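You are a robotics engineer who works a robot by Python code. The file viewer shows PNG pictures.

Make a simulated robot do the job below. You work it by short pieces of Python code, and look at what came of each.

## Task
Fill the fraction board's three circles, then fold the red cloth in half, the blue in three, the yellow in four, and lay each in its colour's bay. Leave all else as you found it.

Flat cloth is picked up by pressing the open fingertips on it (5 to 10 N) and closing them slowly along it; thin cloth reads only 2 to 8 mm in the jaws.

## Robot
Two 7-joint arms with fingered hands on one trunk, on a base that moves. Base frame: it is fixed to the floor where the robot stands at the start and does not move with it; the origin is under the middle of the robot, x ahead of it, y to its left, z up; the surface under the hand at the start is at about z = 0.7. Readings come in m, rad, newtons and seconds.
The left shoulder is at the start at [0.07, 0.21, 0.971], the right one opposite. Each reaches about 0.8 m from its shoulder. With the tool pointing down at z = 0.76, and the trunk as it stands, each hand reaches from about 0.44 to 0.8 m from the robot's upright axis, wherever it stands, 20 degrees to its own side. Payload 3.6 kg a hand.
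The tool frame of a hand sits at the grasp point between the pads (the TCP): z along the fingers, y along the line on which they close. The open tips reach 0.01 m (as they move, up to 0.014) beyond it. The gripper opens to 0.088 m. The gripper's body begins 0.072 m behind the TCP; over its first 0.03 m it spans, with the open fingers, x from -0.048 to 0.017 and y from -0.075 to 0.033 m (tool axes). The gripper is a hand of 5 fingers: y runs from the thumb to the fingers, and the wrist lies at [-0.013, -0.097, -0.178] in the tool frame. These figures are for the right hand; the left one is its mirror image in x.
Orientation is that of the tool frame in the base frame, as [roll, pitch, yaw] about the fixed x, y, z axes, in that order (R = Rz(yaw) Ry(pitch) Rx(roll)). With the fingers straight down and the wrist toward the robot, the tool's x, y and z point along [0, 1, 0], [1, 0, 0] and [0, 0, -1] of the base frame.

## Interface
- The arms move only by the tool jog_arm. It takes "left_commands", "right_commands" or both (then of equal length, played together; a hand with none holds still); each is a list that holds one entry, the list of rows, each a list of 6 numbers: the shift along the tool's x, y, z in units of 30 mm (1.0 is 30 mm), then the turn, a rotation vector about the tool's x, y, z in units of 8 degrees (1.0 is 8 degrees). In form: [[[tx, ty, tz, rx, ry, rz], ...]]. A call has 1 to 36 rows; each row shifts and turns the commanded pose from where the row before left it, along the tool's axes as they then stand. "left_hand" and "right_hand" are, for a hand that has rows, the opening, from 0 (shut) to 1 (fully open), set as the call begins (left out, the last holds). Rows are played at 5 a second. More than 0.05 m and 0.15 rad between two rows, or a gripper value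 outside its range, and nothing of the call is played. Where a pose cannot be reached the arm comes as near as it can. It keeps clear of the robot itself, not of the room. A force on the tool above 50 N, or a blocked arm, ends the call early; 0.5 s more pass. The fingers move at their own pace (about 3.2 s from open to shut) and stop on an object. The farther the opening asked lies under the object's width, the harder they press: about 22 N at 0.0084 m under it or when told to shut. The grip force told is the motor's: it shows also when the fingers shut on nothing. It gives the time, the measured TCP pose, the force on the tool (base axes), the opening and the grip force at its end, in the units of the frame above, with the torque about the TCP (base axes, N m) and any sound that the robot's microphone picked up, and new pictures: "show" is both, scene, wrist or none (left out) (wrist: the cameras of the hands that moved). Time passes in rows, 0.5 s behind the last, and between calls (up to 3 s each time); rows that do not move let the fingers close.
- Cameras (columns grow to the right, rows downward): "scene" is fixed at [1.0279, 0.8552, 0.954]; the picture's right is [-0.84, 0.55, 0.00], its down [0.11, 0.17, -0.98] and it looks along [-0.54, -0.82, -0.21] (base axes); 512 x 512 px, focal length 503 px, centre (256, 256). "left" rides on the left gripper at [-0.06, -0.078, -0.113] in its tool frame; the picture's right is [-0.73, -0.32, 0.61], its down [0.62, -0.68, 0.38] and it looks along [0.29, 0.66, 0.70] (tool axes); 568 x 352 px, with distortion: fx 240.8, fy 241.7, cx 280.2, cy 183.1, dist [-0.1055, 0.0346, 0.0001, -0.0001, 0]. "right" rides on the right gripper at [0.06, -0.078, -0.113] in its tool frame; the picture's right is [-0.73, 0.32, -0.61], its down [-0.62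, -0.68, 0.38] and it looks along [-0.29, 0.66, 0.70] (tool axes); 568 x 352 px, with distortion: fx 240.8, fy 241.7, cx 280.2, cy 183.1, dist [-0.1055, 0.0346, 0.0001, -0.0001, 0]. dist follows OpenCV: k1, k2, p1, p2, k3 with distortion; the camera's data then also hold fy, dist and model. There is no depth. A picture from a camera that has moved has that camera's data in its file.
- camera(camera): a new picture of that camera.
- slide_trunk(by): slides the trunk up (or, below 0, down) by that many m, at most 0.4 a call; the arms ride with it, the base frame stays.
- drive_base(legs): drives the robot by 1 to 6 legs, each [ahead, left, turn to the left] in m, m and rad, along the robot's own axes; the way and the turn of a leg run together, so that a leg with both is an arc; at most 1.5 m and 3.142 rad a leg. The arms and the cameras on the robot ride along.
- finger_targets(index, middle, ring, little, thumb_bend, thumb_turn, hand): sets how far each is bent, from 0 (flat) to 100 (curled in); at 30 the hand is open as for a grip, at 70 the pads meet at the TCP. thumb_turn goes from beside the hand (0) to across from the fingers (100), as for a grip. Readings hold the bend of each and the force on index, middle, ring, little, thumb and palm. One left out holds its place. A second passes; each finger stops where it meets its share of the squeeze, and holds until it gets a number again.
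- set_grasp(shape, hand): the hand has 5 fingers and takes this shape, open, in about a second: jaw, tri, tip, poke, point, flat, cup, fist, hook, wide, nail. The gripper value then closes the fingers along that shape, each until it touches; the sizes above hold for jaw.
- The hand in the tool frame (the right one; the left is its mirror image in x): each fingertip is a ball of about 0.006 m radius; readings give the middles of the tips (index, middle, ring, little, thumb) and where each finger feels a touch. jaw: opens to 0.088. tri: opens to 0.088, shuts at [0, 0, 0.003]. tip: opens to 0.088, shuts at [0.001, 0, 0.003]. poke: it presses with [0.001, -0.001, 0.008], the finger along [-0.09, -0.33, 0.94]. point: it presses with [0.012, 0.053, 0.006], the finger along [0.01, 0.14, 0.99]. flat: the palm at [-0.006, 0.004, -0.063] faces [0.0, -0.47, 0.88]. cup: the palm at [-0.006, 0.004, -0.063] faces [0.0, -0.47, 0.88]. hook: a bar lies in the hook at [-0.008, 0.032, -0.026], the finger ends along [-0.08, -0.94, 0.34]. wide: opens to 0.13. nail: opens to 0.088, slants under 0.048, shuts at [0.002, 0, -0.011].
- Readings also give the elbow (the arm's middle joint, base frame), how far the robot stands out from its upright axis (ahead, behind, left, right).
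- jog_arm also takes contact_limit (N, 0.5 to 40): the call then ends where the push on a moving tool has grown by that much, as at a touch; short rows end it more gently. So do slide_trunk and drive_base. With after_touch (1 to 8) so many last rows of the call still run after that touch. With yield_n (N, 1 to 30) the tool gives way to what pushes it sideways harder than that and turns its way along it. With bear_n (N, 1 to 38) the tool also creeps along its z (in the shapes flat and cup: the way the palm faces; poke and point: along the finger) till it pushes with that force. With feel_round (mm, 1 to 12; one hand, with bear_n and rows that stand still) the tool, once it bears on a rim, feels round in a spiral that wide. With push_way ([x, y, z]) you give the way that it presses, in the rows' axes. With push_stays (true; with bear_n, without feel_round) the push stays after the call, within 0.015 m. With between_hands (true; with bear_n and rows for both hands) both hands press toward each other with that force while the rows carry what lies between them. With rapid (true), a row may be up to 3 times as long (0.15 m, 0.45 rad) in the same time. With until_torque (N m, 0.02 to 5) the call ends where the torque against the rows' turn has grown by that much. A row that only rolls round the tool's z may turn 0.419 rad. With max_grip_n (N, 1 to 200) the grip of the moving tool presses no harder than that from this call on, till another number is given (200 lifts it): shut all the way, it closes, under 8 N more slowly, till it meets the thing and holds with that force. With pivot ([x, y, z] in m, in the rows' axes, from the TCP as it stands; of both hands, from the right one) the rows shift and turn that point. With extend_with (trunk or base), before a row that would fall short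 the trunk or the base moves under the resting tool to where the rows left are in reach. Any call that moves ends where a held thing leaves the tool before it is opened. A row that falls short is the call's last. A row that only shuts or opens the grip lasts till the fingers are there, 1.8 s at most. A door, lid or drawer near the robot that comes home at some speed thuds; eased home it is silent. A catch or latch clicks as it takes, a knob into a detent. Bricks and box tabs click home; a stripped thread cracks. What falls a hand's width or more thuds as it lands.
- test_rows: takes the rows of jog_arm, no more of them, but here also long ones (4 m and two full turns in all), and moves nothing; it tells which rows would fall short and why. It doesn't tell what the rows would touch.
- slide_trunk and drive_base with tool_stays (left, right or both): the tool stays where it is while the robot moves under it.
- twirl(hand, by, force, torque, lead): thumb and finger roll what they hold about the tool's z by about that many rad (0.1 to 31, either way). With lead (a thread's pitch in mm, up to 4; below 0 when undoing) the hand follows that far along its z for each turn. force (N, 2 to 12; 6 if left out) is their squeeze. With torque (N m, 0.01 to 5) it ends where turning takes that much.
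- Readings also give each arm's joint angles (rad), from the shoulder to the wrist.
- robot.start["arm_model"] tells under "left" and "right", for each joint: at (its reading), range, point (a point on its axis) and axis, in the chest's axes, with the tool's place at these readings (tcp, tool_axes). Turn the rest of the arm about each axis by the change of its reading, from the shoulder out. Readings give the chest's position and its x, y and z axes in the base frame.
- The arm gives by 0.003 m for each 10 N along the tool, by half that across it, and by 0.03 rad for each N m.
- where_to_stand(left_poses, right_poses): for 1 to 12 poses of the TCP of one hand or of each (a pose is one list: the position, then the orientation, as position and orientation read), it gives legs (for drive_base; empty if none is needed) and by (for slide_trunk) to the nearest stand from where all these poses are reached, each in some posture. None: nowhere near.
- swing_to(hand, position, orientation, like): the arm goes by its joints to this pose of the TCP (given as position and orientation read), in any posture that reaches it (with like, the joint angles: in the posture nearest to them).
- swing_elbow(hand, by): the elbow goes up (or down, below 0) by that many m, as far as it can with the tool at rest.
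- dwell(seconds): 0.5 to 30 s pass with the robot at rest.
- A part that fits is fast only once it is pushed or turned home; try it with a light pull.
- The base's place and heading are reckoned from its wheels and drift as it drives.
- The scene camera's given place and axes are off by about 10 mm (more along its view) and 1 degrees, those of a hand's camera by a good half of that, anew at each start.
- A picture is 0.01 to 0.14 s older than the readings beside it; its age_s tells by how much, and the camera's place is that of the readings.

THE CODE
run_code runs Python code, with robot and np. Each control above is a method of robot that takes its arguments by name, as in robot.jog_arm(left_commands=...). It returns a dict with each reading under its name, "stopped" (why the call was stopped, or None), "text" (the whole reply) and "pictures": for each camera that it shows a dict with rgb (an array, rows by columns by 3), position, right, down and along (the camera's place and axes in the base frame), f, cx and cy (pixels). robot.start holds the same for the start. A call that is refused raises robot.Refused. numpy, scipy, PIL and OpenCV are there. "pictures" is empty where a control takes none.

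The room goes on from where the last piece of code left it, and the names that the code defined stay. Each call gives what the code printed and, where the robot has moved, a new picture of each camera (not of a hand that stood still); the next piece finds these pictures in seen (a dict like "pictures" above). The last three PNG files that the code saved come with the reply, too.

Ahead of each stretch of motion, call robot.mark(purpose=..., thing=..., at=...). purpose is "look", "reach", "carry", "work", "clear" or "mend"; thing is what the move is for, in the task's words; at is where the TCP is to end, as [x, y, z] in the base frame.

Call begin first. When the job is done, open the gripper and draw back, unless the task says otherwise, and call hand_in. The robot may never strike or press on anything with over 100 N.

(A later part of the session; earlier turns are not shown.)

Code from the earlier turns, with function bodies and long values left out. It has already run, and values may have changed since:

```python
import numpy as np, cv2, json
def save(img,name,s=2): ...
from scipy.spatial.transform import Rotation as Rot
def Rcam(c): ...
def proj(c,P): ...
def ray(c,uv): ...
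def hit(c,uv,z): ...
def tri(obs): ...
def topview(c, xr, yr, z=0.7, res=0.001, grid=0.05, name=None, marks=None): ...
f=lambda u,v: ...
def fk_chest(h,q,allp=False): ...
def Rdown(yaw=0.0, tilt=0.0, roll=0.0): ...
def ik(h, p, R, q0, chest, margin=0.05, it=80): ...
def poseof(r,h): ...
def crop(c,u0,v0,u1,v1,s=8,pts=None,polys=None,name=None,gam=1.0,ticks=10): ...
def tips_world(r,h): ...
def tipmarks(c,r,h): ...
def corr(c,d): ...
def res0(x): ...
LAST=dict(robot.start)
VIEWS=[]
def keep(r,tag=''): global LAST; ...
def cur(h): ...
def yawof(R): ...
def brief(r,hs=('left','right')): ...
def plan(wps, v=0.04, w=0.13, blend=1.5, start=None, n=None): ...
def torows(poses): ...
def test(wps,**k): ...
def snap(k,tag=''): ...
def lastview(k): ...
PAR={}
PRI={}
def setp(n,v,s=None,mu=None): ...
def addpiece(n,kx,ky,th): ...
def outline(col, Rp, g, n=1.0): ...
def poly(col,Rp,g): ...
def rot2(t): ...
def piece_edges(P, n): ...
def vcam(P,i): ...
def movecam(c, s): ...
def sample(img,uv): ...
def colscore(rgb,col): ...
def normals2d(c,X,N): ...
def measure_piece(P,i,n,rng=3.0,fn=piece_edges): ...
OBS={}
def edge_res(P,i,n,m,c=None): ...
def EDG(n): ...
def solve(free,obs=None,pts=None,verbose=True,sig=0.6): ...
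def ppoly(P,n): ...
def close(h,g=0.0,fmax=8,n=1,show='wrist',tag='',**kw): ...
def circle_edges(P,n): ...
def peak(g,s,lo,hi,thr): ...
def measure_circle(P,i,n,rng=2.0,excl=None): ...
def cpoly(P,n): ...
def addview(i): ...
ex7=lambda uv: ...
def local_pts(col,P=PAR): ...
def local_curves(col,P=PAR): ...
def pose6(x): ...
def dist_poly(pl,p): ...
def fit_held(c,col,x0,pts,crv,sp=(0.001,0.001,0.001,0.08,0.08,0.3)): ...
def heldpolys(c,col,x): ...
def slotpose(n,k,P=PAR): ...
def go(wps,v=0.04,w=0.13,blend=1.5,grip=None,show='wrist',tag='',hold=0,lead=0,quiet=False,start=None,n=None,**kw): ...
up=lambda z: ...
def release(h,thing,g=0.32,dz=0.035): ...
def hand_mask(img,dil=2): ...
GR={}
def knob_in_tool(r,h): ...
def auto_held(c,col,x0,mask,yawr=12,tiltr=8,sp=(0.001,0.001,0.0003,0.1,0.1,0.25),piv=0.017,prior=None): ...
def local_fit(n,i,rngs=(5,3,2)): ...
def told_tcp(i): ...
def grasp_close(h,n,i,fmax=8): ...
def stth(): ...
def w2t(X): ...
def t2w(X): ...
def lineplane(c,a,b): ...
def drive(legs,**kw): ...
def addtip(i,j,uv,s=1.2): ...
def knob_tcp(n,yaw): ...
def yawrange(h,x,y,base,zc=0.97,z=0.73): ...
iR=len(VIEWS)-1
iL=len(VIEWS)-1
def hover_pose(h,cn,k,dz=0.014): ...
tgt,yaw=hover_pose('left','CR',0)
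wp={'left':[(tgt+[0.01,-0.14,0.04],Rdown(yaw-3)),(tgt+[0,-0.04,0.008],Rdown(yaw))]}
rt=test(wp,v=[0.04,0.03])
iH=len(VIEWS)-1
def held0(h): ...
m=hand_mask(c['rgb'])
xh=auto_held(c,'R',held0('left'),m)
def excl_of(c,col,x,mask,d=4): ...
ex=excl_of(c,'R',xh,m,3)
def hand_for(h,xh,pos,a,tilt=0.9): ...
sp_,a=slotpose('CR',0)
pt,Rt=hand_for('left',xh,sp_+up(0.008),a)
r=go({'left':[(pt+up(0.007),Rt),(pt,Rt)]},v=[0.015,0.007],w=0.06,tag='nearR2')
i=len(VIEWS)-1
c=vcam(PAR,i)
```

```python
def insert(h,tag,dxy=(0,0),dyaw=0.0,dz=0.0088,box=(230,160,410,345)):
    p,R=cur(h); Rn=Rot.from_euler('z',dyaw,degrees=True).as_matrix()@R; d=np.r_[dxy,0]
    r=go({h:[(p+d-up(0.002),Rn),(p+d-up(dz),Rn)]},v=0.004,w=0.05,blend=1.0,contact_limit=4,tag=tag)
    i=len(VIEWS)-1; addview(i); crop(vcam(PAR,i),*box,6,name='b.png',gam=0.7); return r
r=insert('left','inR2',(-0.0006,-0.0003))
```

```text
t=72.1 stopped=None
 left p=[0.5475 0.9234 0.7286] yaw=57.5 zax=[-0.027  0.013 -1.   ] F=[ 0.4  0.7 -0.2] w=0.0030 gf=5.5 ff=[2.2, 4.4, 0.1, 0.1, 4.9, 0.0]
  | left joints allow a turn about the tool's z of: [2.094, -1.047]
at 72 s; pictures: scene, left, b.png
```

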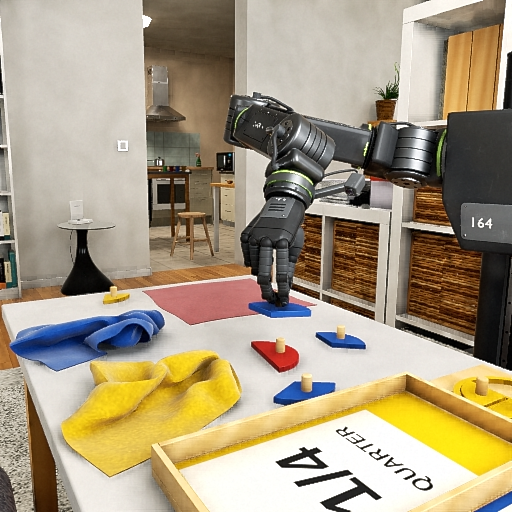

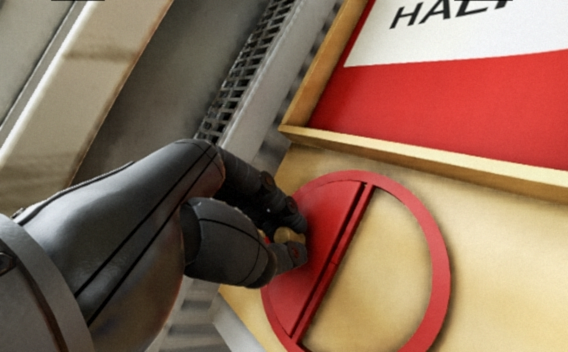

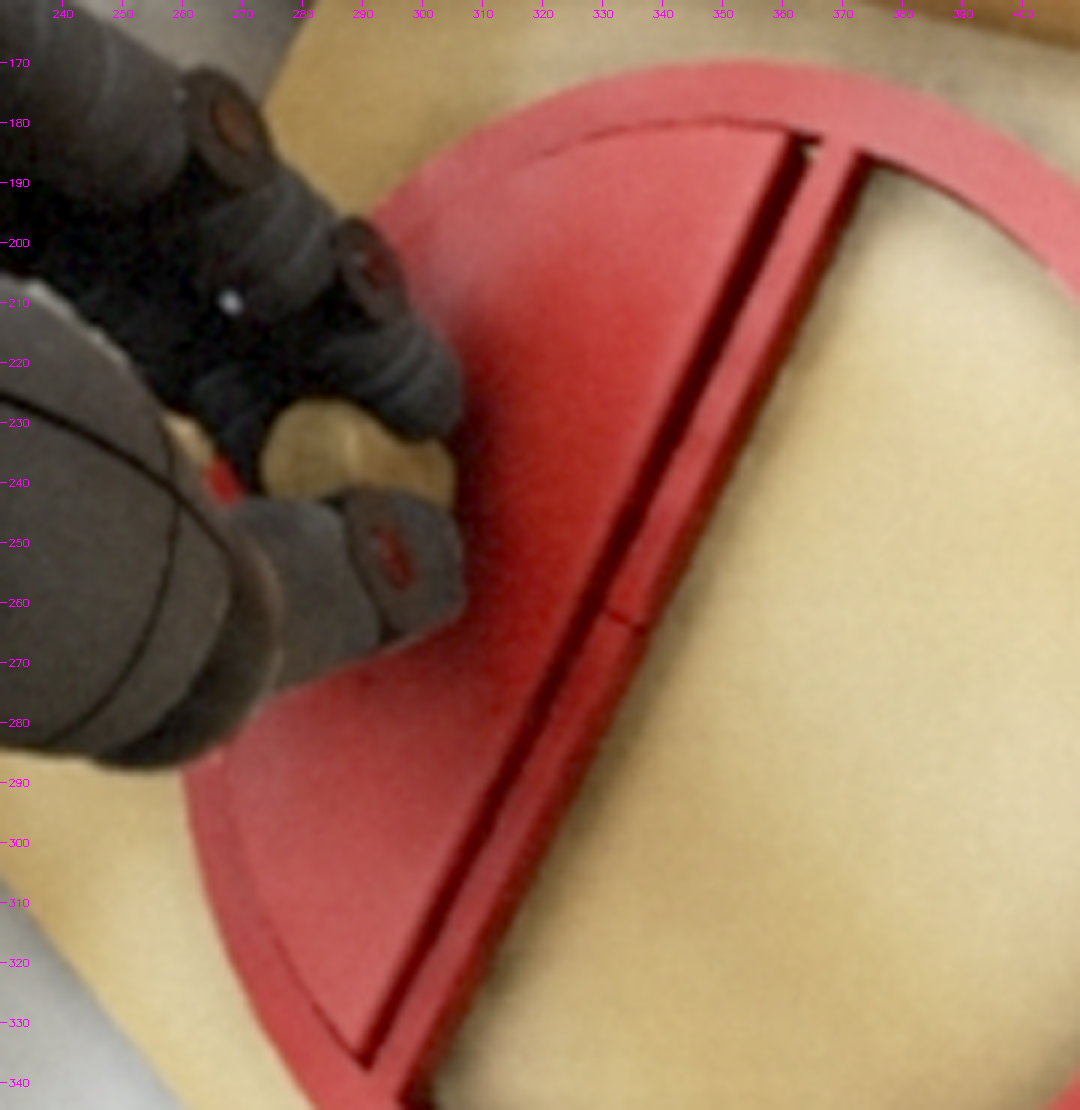

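```python
p,R=cur('left'); robot.mark(purpose='clear',thing='red half piece',at=list(p+[0,-0.02,0.03]))
r=go({'left':[(p+up(0.024),R),(p+[0.0,-0.02,0.03],R)]},v=0.018,blend=1.0,lead=3,grip={'left':0.32},tag='released'); iRel=len(VIEWS)-1; addview(iRel)
crop(vcam(PAR,iRel),240,160,440,352,5,name='a.png',gam=0.8)
PAR['CB']=np.array([0.5421,0.7412,np.radians(178.3)])
tgt,yaw=hover_pose('right','CB',0); print(tgt,yaw,np.degrees(slotpose('CB',0)[1]))
robot.mark(purpose='carry',thing='blue third piece',at=list(tgt-up(0.014)))
wp={'right':[(tgt+[0.01,-0.03,0.035],Rdown(yaw-1)),(tgt,Rdown(yaw))]}
rt=test(wp,v=[0.04,0.017]); assert 'every row is in reach' in rt['text']
r=go(wp,v=[0.04,0.017],hold=1,tag='hoverB3')
iH=len(VIEWS)-1; addview(iH); c=vcam(PAR,iH)
m=hand_mask(c['rgb']); m[:,:266]=False
xh=auto_held(c,'B',held0('right'),m)
crop(c,150,110,360,300,5,polys=heldpolys(c,'B',xh)[:3]+[proj(c,q) for q in cpoly(PAR,'CB')],name='b.png',gam=0.7)
```

```text
t=75.0 stopped=None
 left p=[0.5472 0.9037 0.7581] yaw=57.6 zax=[-0.026  0.015 -1.   ] F=[-0.1  0.7  0. ] w=0.0281 gf=0.1 ff=[0.0, 0.0, 0.0, 0.0, 0.0, 0.0]
  | left joints allow a turn about the tool's z of: [2.094, -0.873]
[0.5264 0.711  0.7433] 54.87396263669069 238.29999999999998
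14 rows: every row is in reach
right fingertips at the last pose, as now bent (base frame): [[0.524, 0.72, 0.741], [0.538, 0.713, 0.741], [0.541, 0.695, 0.799], [0.549, 0.688, 0.803], [0.522, 0.703, 0.741]]
t=79.1 stopped=None
 right p=[0.5263 0.7104 0.7436] yaw=54.8 zax=[ 0.004  0.002 -1.   ] F=[ 0.6 -0.2 -0.4] w=0.0022 gf=8.0 ff=[5.7, 7.8, 0.0, 0.0, 8.2, 0.0]
  | right joints allow a turn about the tool's z of: [0.873, -1.571]
held: scores [40.6 40.2 39.2 38.7] of 80 pos [0.5294 0.7198 0.7234] d [0.0005 0.0018 0.0002] tilt/yaw [  1.0411  -1.8212 235.6296] dyaw -2.6
at 79 s; pictures: scene, right, left, a.png, b.png
```

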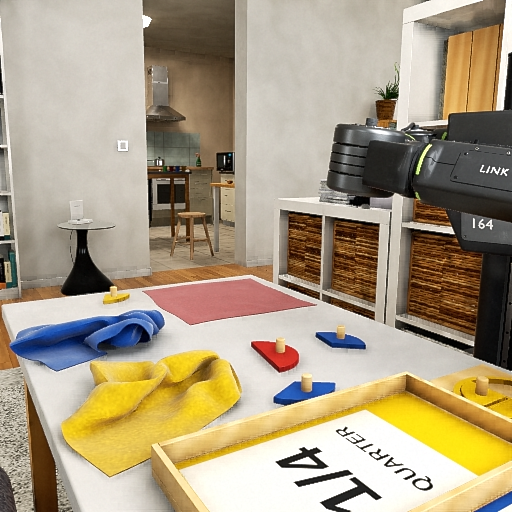

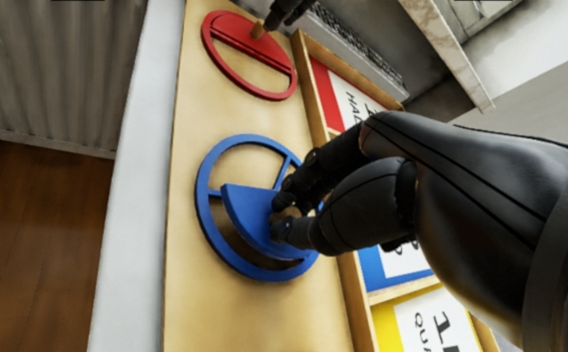

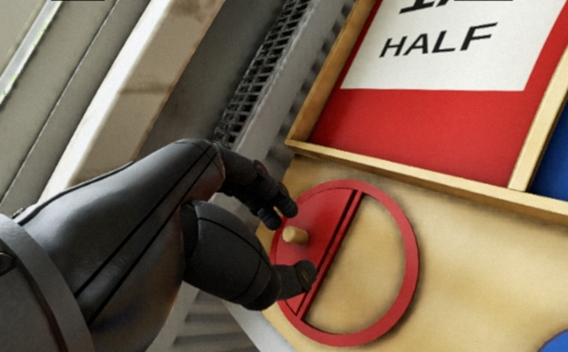

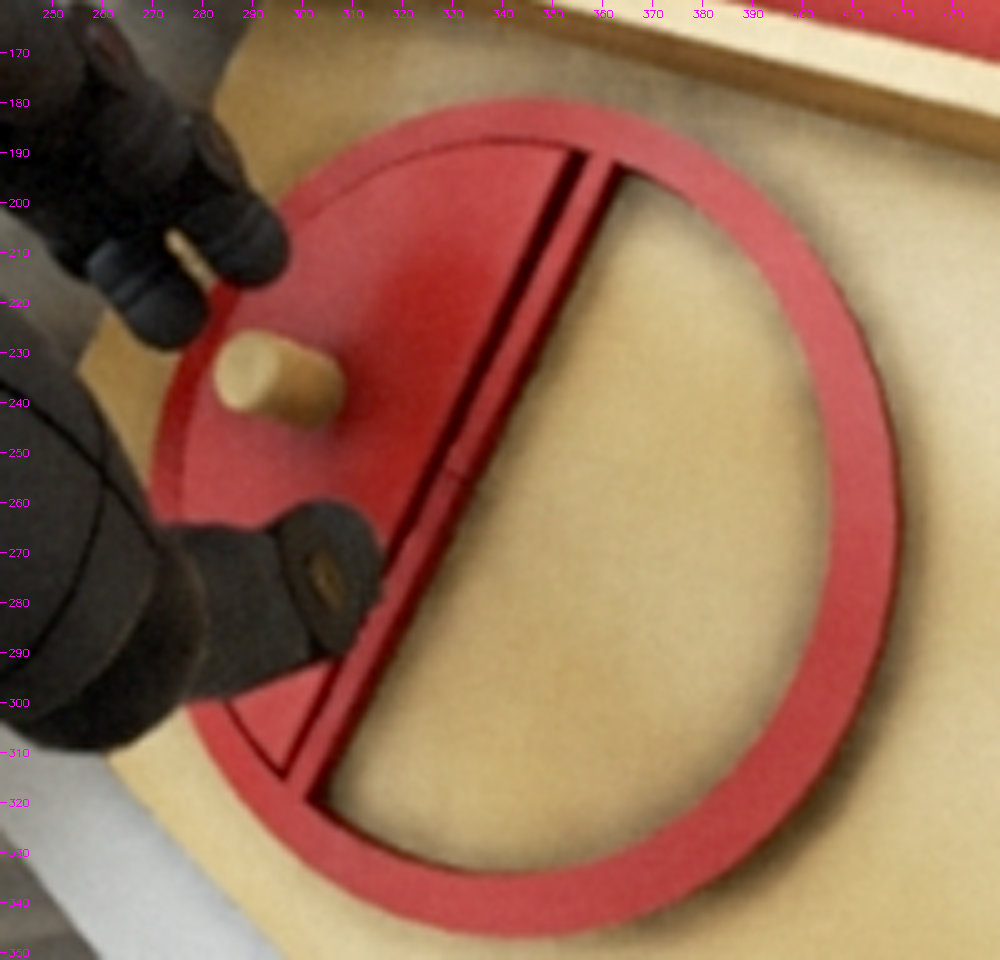

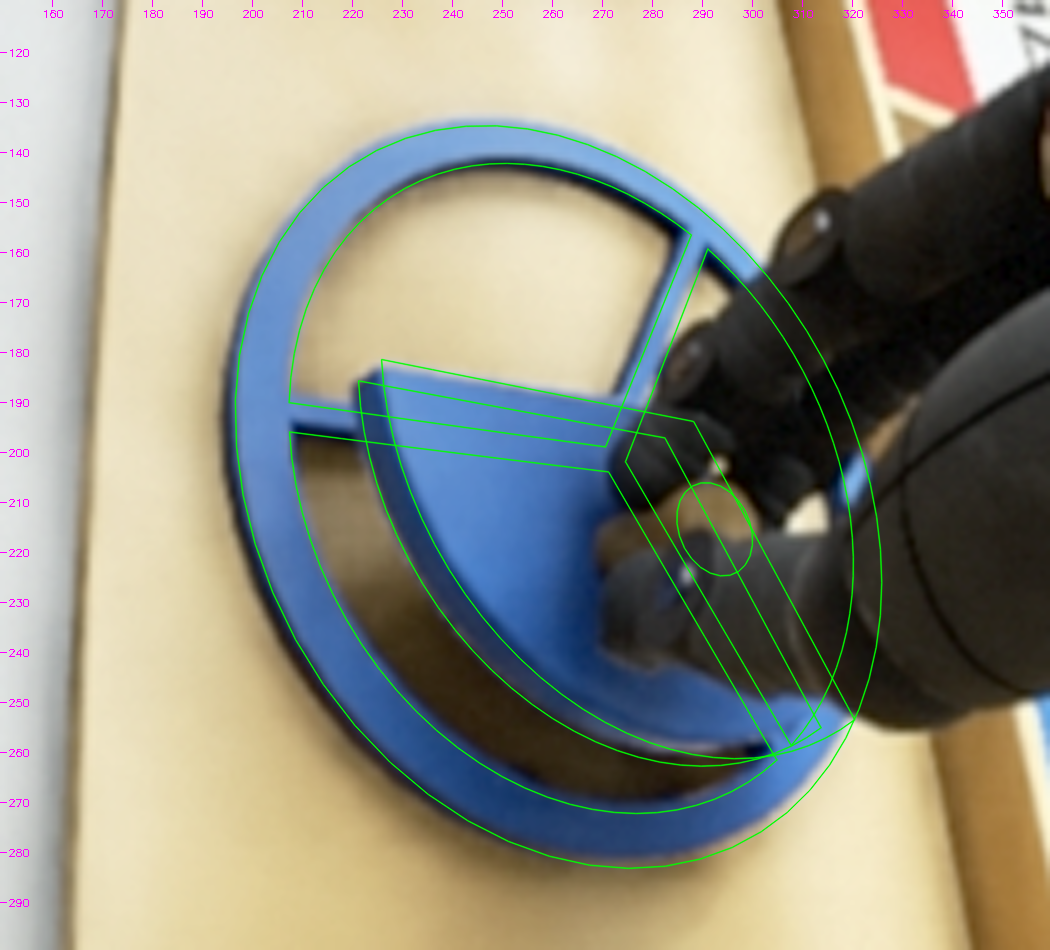

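```python
print(LAST['right_fingertips'])
xh=auto_held(c,'B',held0('right'),m,sp=(0.0015,0.0015,0.002,0.1,0.1,0.25))
crop(c,210,170,330,275,10,name='a.png',gam=0.7)
crop(c,210,170,330,275,10,polys=heldpolys(c,'B',xh),name='b.png',gam=0.7)
crop(vcam(PAR,iR),210,170,330,275,10,name='c.png',gam=0.7)
```

```text
[[0.0076, 0.008, 0.0034], [-0.0067, 0.0096, 0.0045], [-0.0209, -0.0043, -0.0549], [-0.0308, -0.0044, -0.0592], [-0.0002, -0.0076, 0.0033]]
held: scores [42.1 41.6 41.6 39.7] of 80 pos [0.5293 0.721  0.7233] d [0.0005 0.0021 0.    ] tilt/yaw [  4.3307  -1.1913 238.7981] dyaw 0.6
at 79 s; pictures: a.png, b.png, c.png
```

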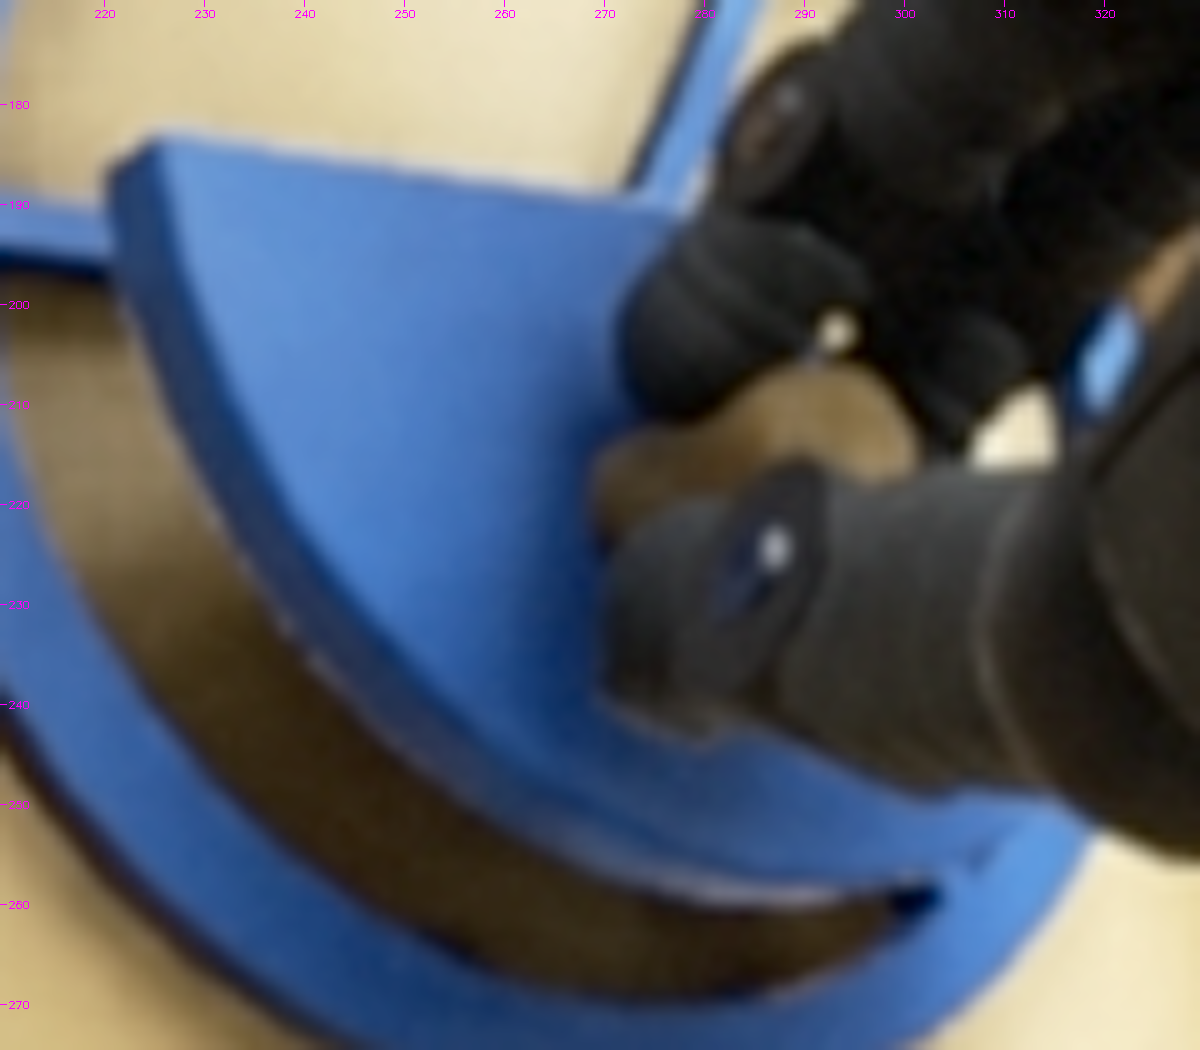

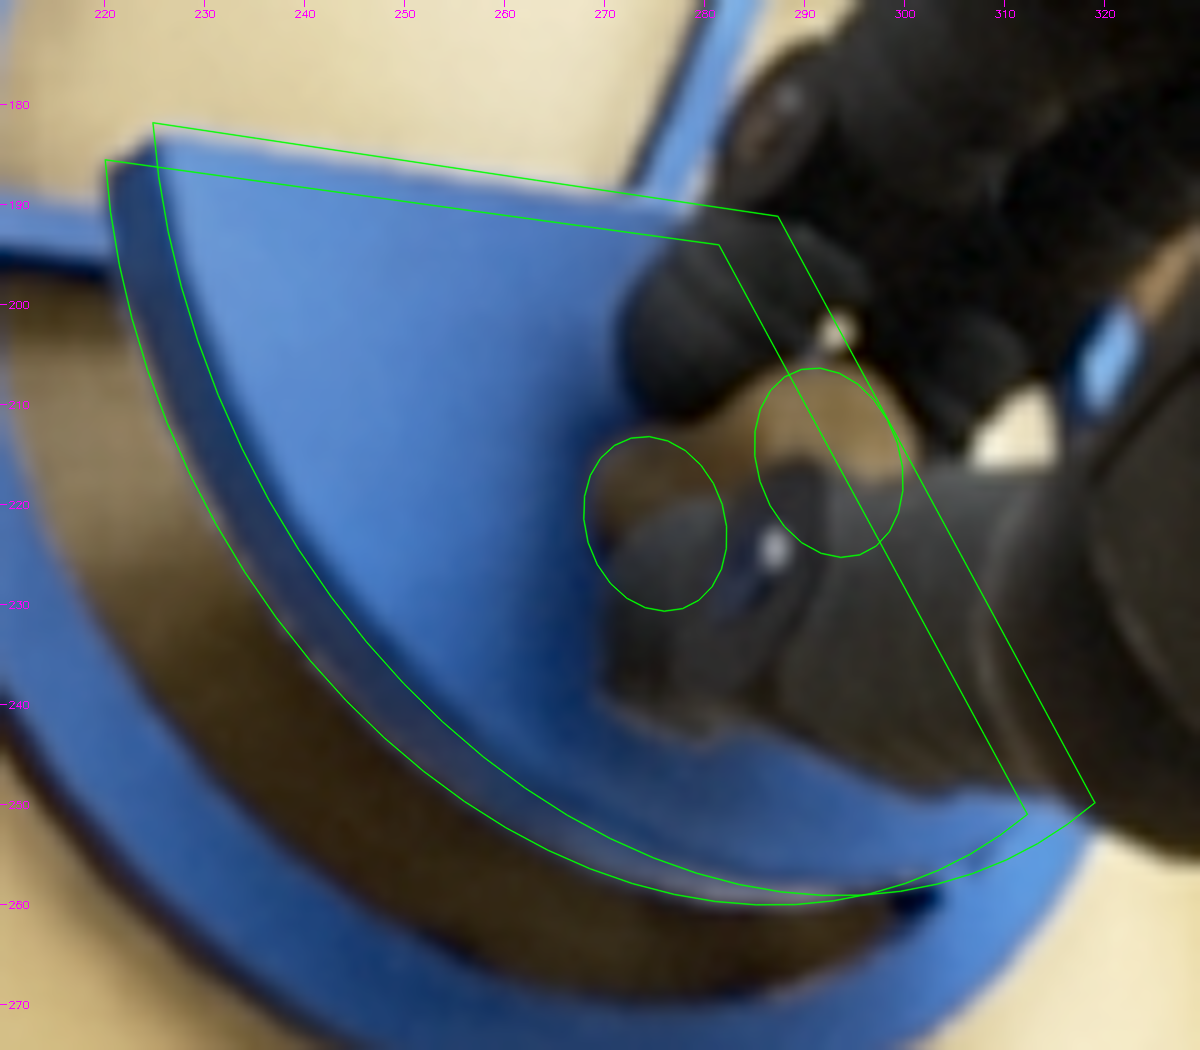

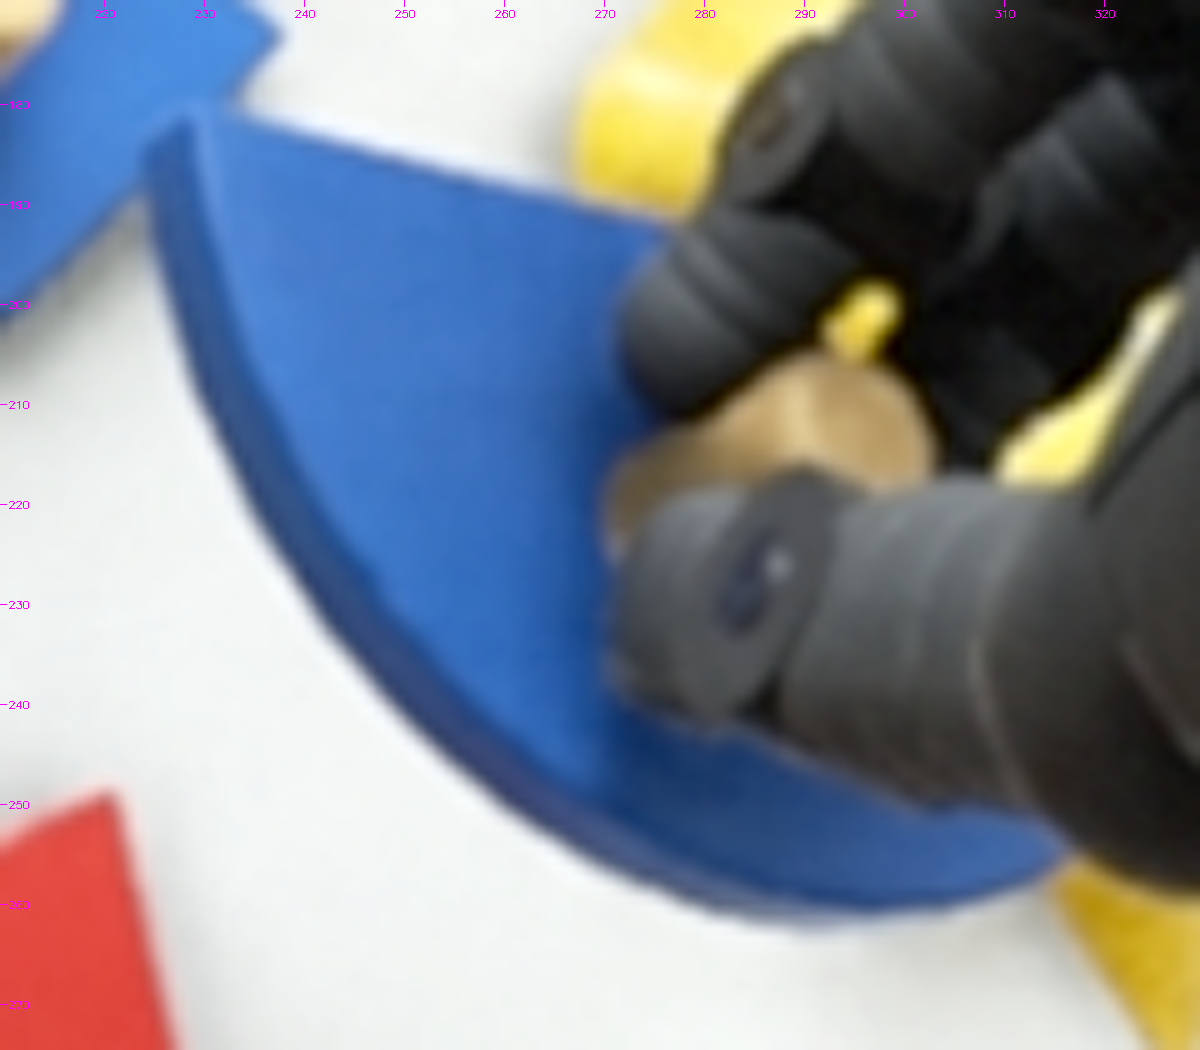

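```python
def circle_local(n,i,ex,rngs=(3,2,1.5)):
    old=PAR[n].copy(); PRI[n]=(old.copy(),np.array([0.005,0.005,0.004]))
    for rng in rngs:
        mm=measure_circle(PAR,i,n,rng,ex); solve([n],obs={(i,n):mm},pts=[],verbose=False)
    print(n,PAR[n],'moved',PAR[n]-old,len(mm),'rms %.2f'%np.sqrt(np.mean(edge_res(PAR,i,n,mm)**2))); return mm
xm=fit_held(c,'B',xh,{'Mt':(225,182.5),'Mb':(220,186.3)},{'top':[(245,185.3),(270,189.0),(230,204)],'bot':[(227,213),(240,234.7),(260,252.5),(280,259.8),(292,259.7)],'ktop':[(292,205.7),(301,215)],'kbot':[(268.8,219)]},sp=(0.001,0.001,0.0006,0.05,0.05,0.1))
mm=circle_local('CB',iH,excl_of(c,'B',xh,m,3))
crop(c,180,120,340,295,6,polys=heldpolys(c,'B',xm)[:3]+[proj(c,q) for q in cpoly(PAR,'CB')],pts=mm[:,2:4],name='c.png',gam=0.7)
sp_,a=slotpose('CB',0)
pt,Rt=hand_for('right',xm,sp_+up(0.008),a); print(pt,yawof(Rt))
assert np.linalg.norm(pt-cur('right')[0])<0.012
r=go({'right':[(pt,Rt)]},v=0.007,w=0.06,tag='nearB3')
i=len(VIEWS)-1; addview(i); c=vcam(PAR,i)
crop(c,195,165,335,280,8,polys=heldpolys(c,'B',np.r_[sp_+up(0.008),0,0,a])[:3]+[proj(c,q) for q in cpoly(PAR,'CB')],name='a.png',gam=0.7)
crop(c,195,165,335,280,8,name='b.png',gam=0.7)
```

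```text
pos [0.5291 0.7206 0.7237] tilt/yaw deg [  2.8487   0.5948 239.7771] sd [0.0004 0.0002 0.0004] [0.7791 1.3959 0.6597] res [-0.1 -0.4  0.6 -0.5  0.6  0.2  0.2 -0.1 -0.1  0.2  0.1 -0.   0.1 -0.1  0.3  0.7  0.4 -0.4  0.5  0.8 -0.2]
CB [0.542  0.7425 3.1125] moved [-0.0001  0.0013  0.0006] 47 rms 0.32
[0.5235 0.7084 0.737 ] 53.378393162255
t=80.3 stopped=None
 right p=[0.5236 0.7081 0.737 ] yaw=53.8 zax=[ 0.008 -0.045 -0.999] F=[0.4 0.3 0.6] w=0.0030 gf=7.8 ff=[5.7, 7.5, 0.0, 0.0, 7.8, 0.0]
  | right joints allow a turn about the tool's z of: [0.698, -1.571]
at 80 s; pictures: scene, right, c.png, a.png, b.png
```

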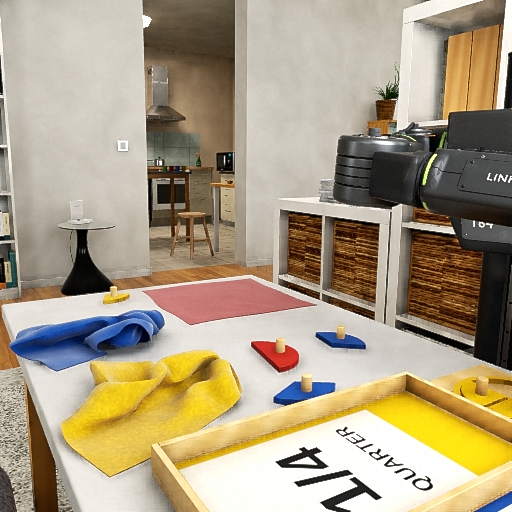

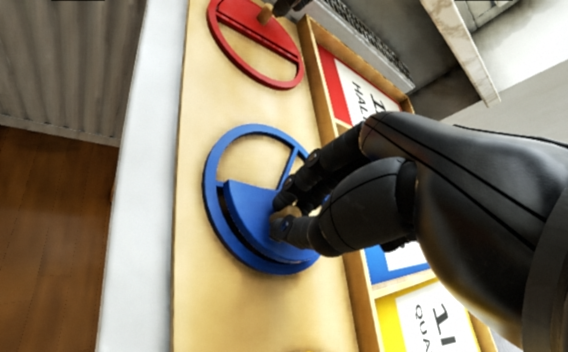

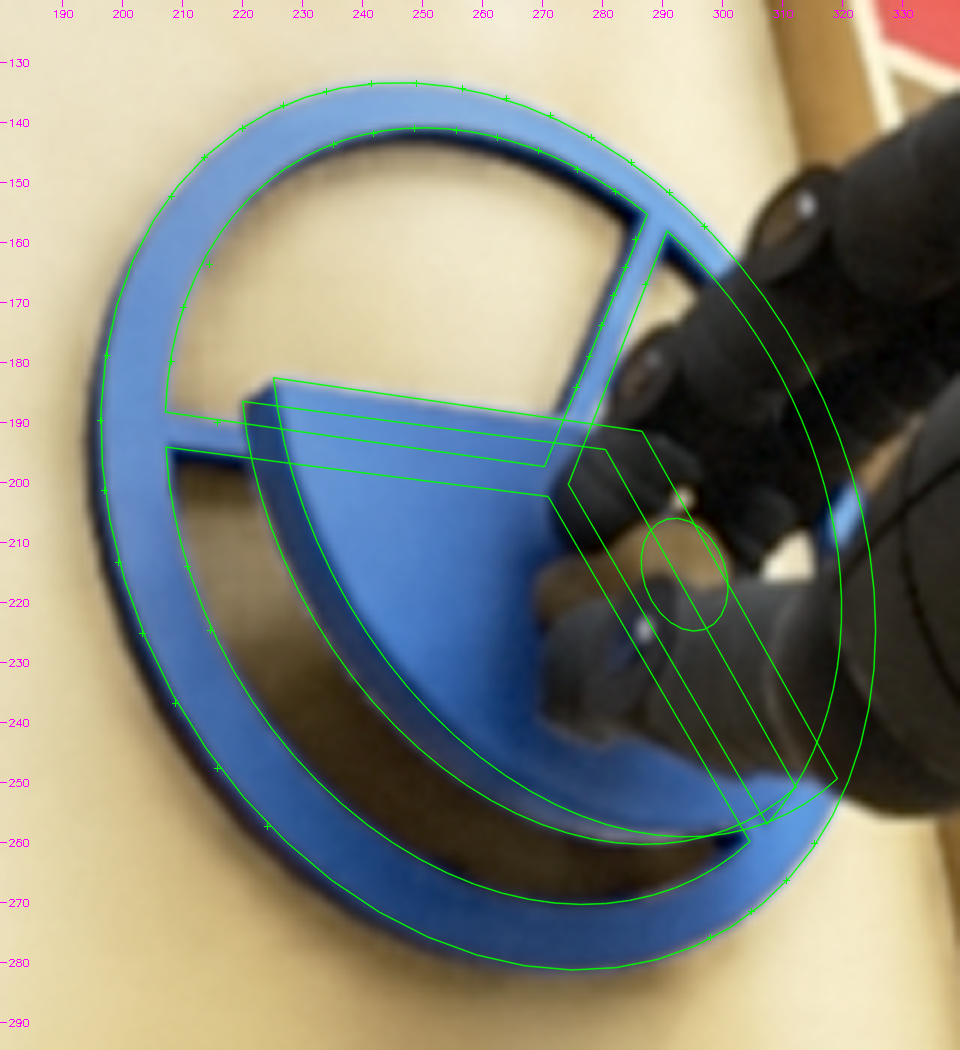

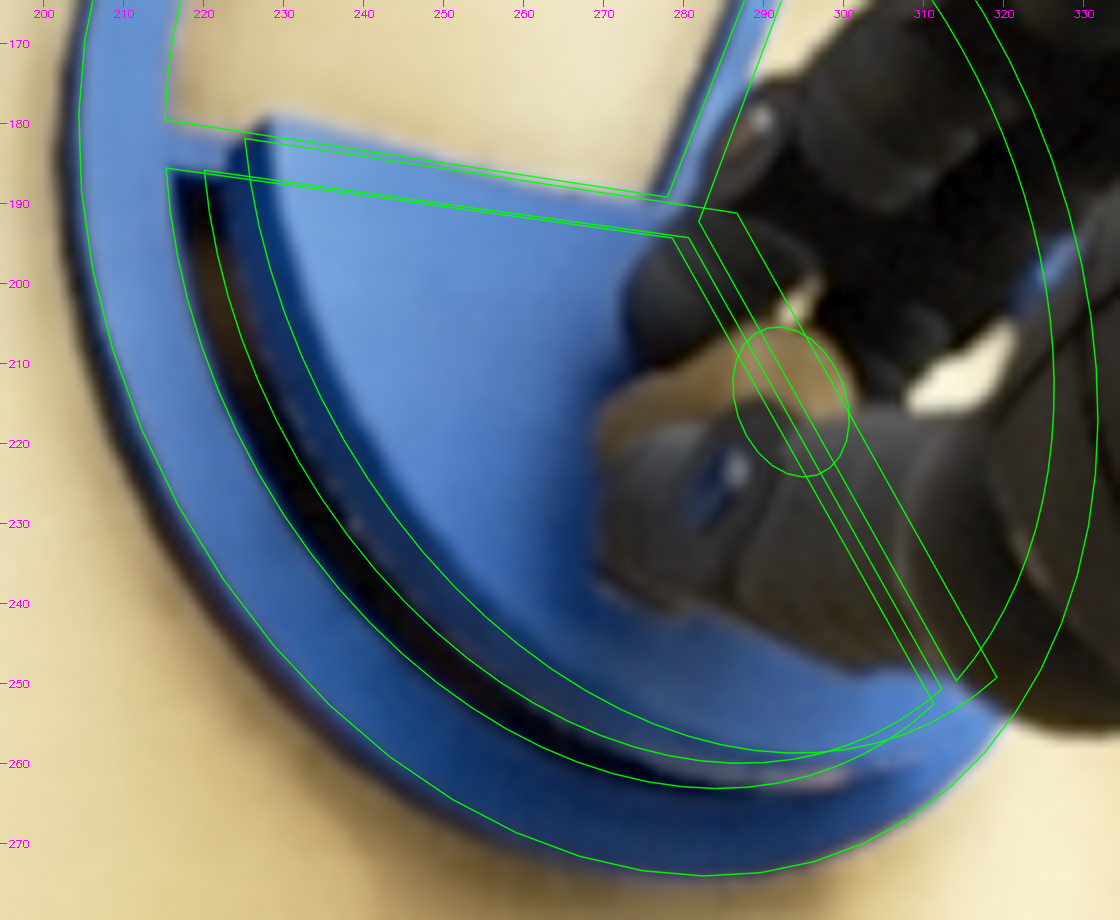

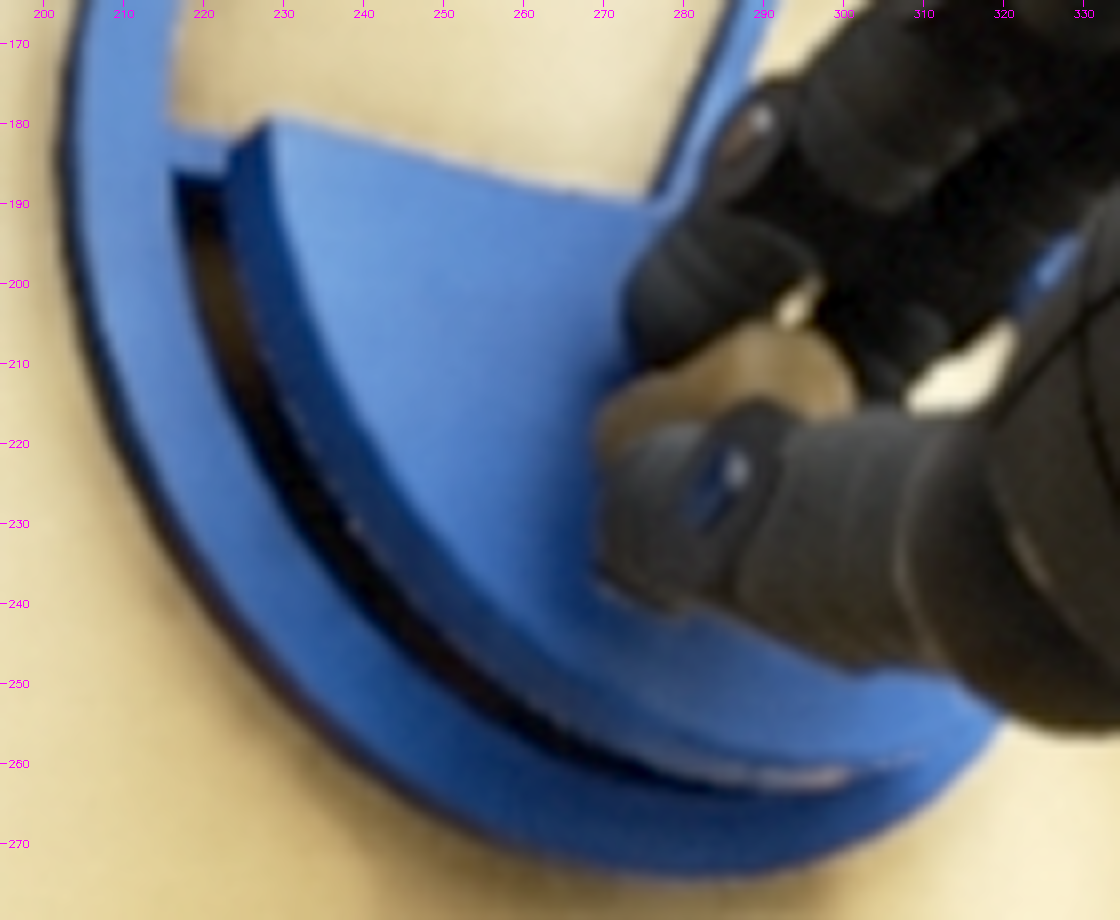

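```python
xm=fit_held(c,'B',np.r_[sp_+up(0.008),0,0,a-0.1],{'Mt':(228,178.7),'Mb':(222.8,183)},{'top':[(243,182.7),(258,186.7),(234,210)],'bot':[(229,212),(238.5,231),(260,252.5),(283,262),(296,263)],'ktop':[(292,204.7),(301.7,214)],'kbot':[(269,218)]},sp=(0.001,0.001,0.0005,0.04,0.04,0.1))
pt,Rt=hand_for('right',xm,sp_+up(0.0065),a,tilt=0.5); print(pt-cur('right')[0],yawof(Rt))
r=go({'right':[(pt,Rt)]},v=0.007,w=0.05,tag='nearB3b')
i=len(VIEWS)-1; addview(i); c=vcam(PAR,i)
crop(c,195,165,335,280,8,polys=heldpolys(c,'B',np.r_[sp_+up(0.0065),0,0,a])[:3]+[proj(c,q) for q in cpoly(PAR,'CB')],name='a.png',gam=0.7)
crop(c,195,165,335,280,8,name='b.png',gam=0.7)
```

```text
pos [0.5265 0.7167 0.7174] tilt/yaw deg [ -2.3782  -0.2098 232.8755] sd [0.0003 0.0002 0.0004] [0.7715 1.281  0.6352] res [-0.1 -0.9  0.9 -1.  -0.1  0.  -0.6  0.1 -0.2  0.4 -0.1 -0.6  1.5 -0.4  0.9  0.4 -0.4  0.5  0.8  2.1  0.4]
[ 0.0005  0.0002 -0.002 ] 59.191609850292885
t=81.6 stopped=None
 right p=[0.5233 0.7082 0.7354] yaw=58.8 zax=[ 0.006 -0.022 -1.   ] F=[-0.5 -0.2  0.1] w=0.0030 gf=7.2 ff=[5.3, 7.0, 0.0, 0.0, 7.4, 0.0]
  | right joints allow a turn about the tool's z of: [0.873, -1.571]
at 82 s; pictures: scene, right, a.png, b.png
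```

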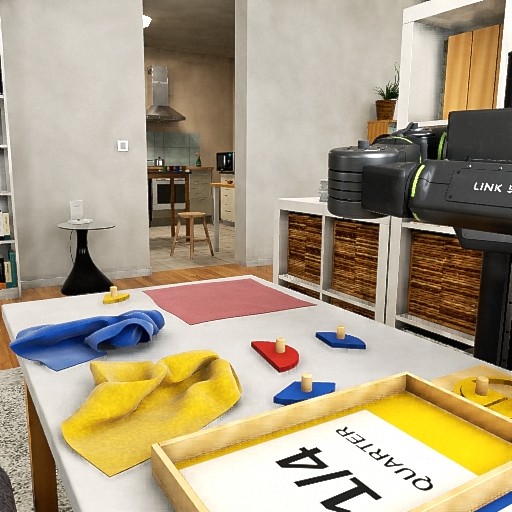

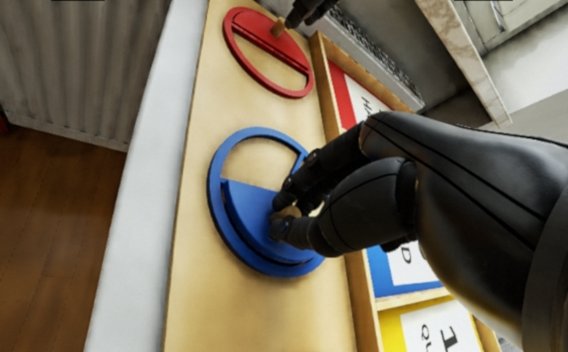

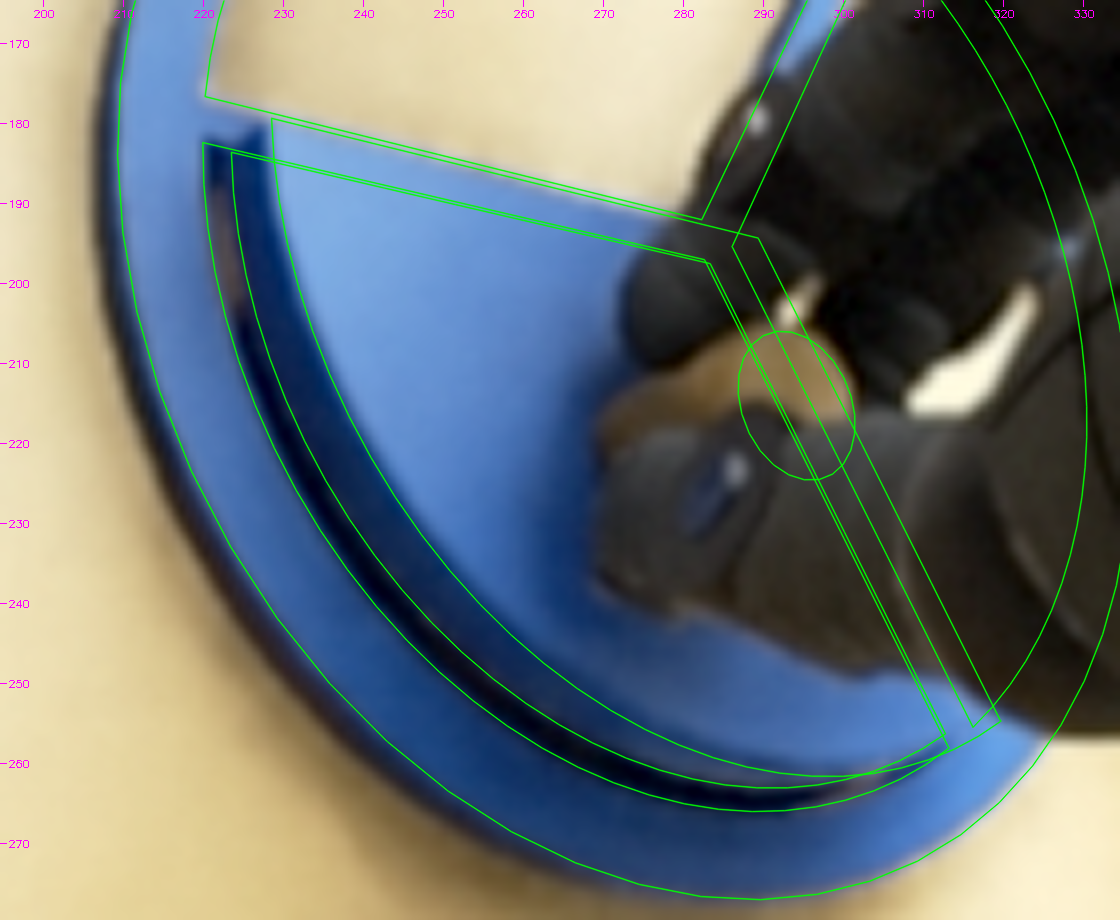

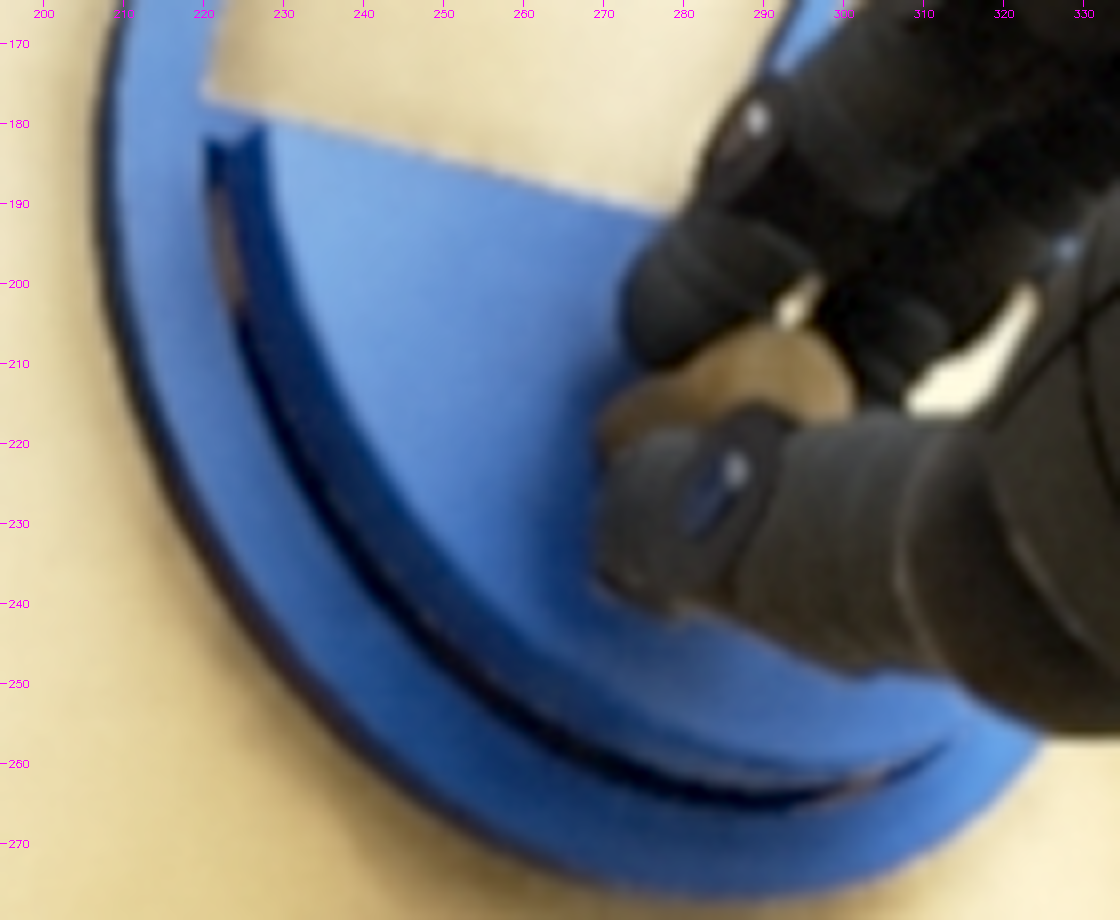

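```python
r=insert('right','inB3',(0.0,0.0),dz=0.0072,box=(190,110,350,290))
```

```text
t=82.7 stopped=None
 right p=[0.5239 0.7081 0.729 ] yaw=58.8 zax=[ 0.006 -0.022 -1.   ] F=[-0.1 -1.1  2.3] w=0.0033 gf=7.8 ff=[5.0, 7.5, 0.1, 0.0, 8.2, 0.1]
  | right joints allow a turn about the tool's z of: [0.873, -1.396]
at 83 s; pictures: scene, right, b.png
```

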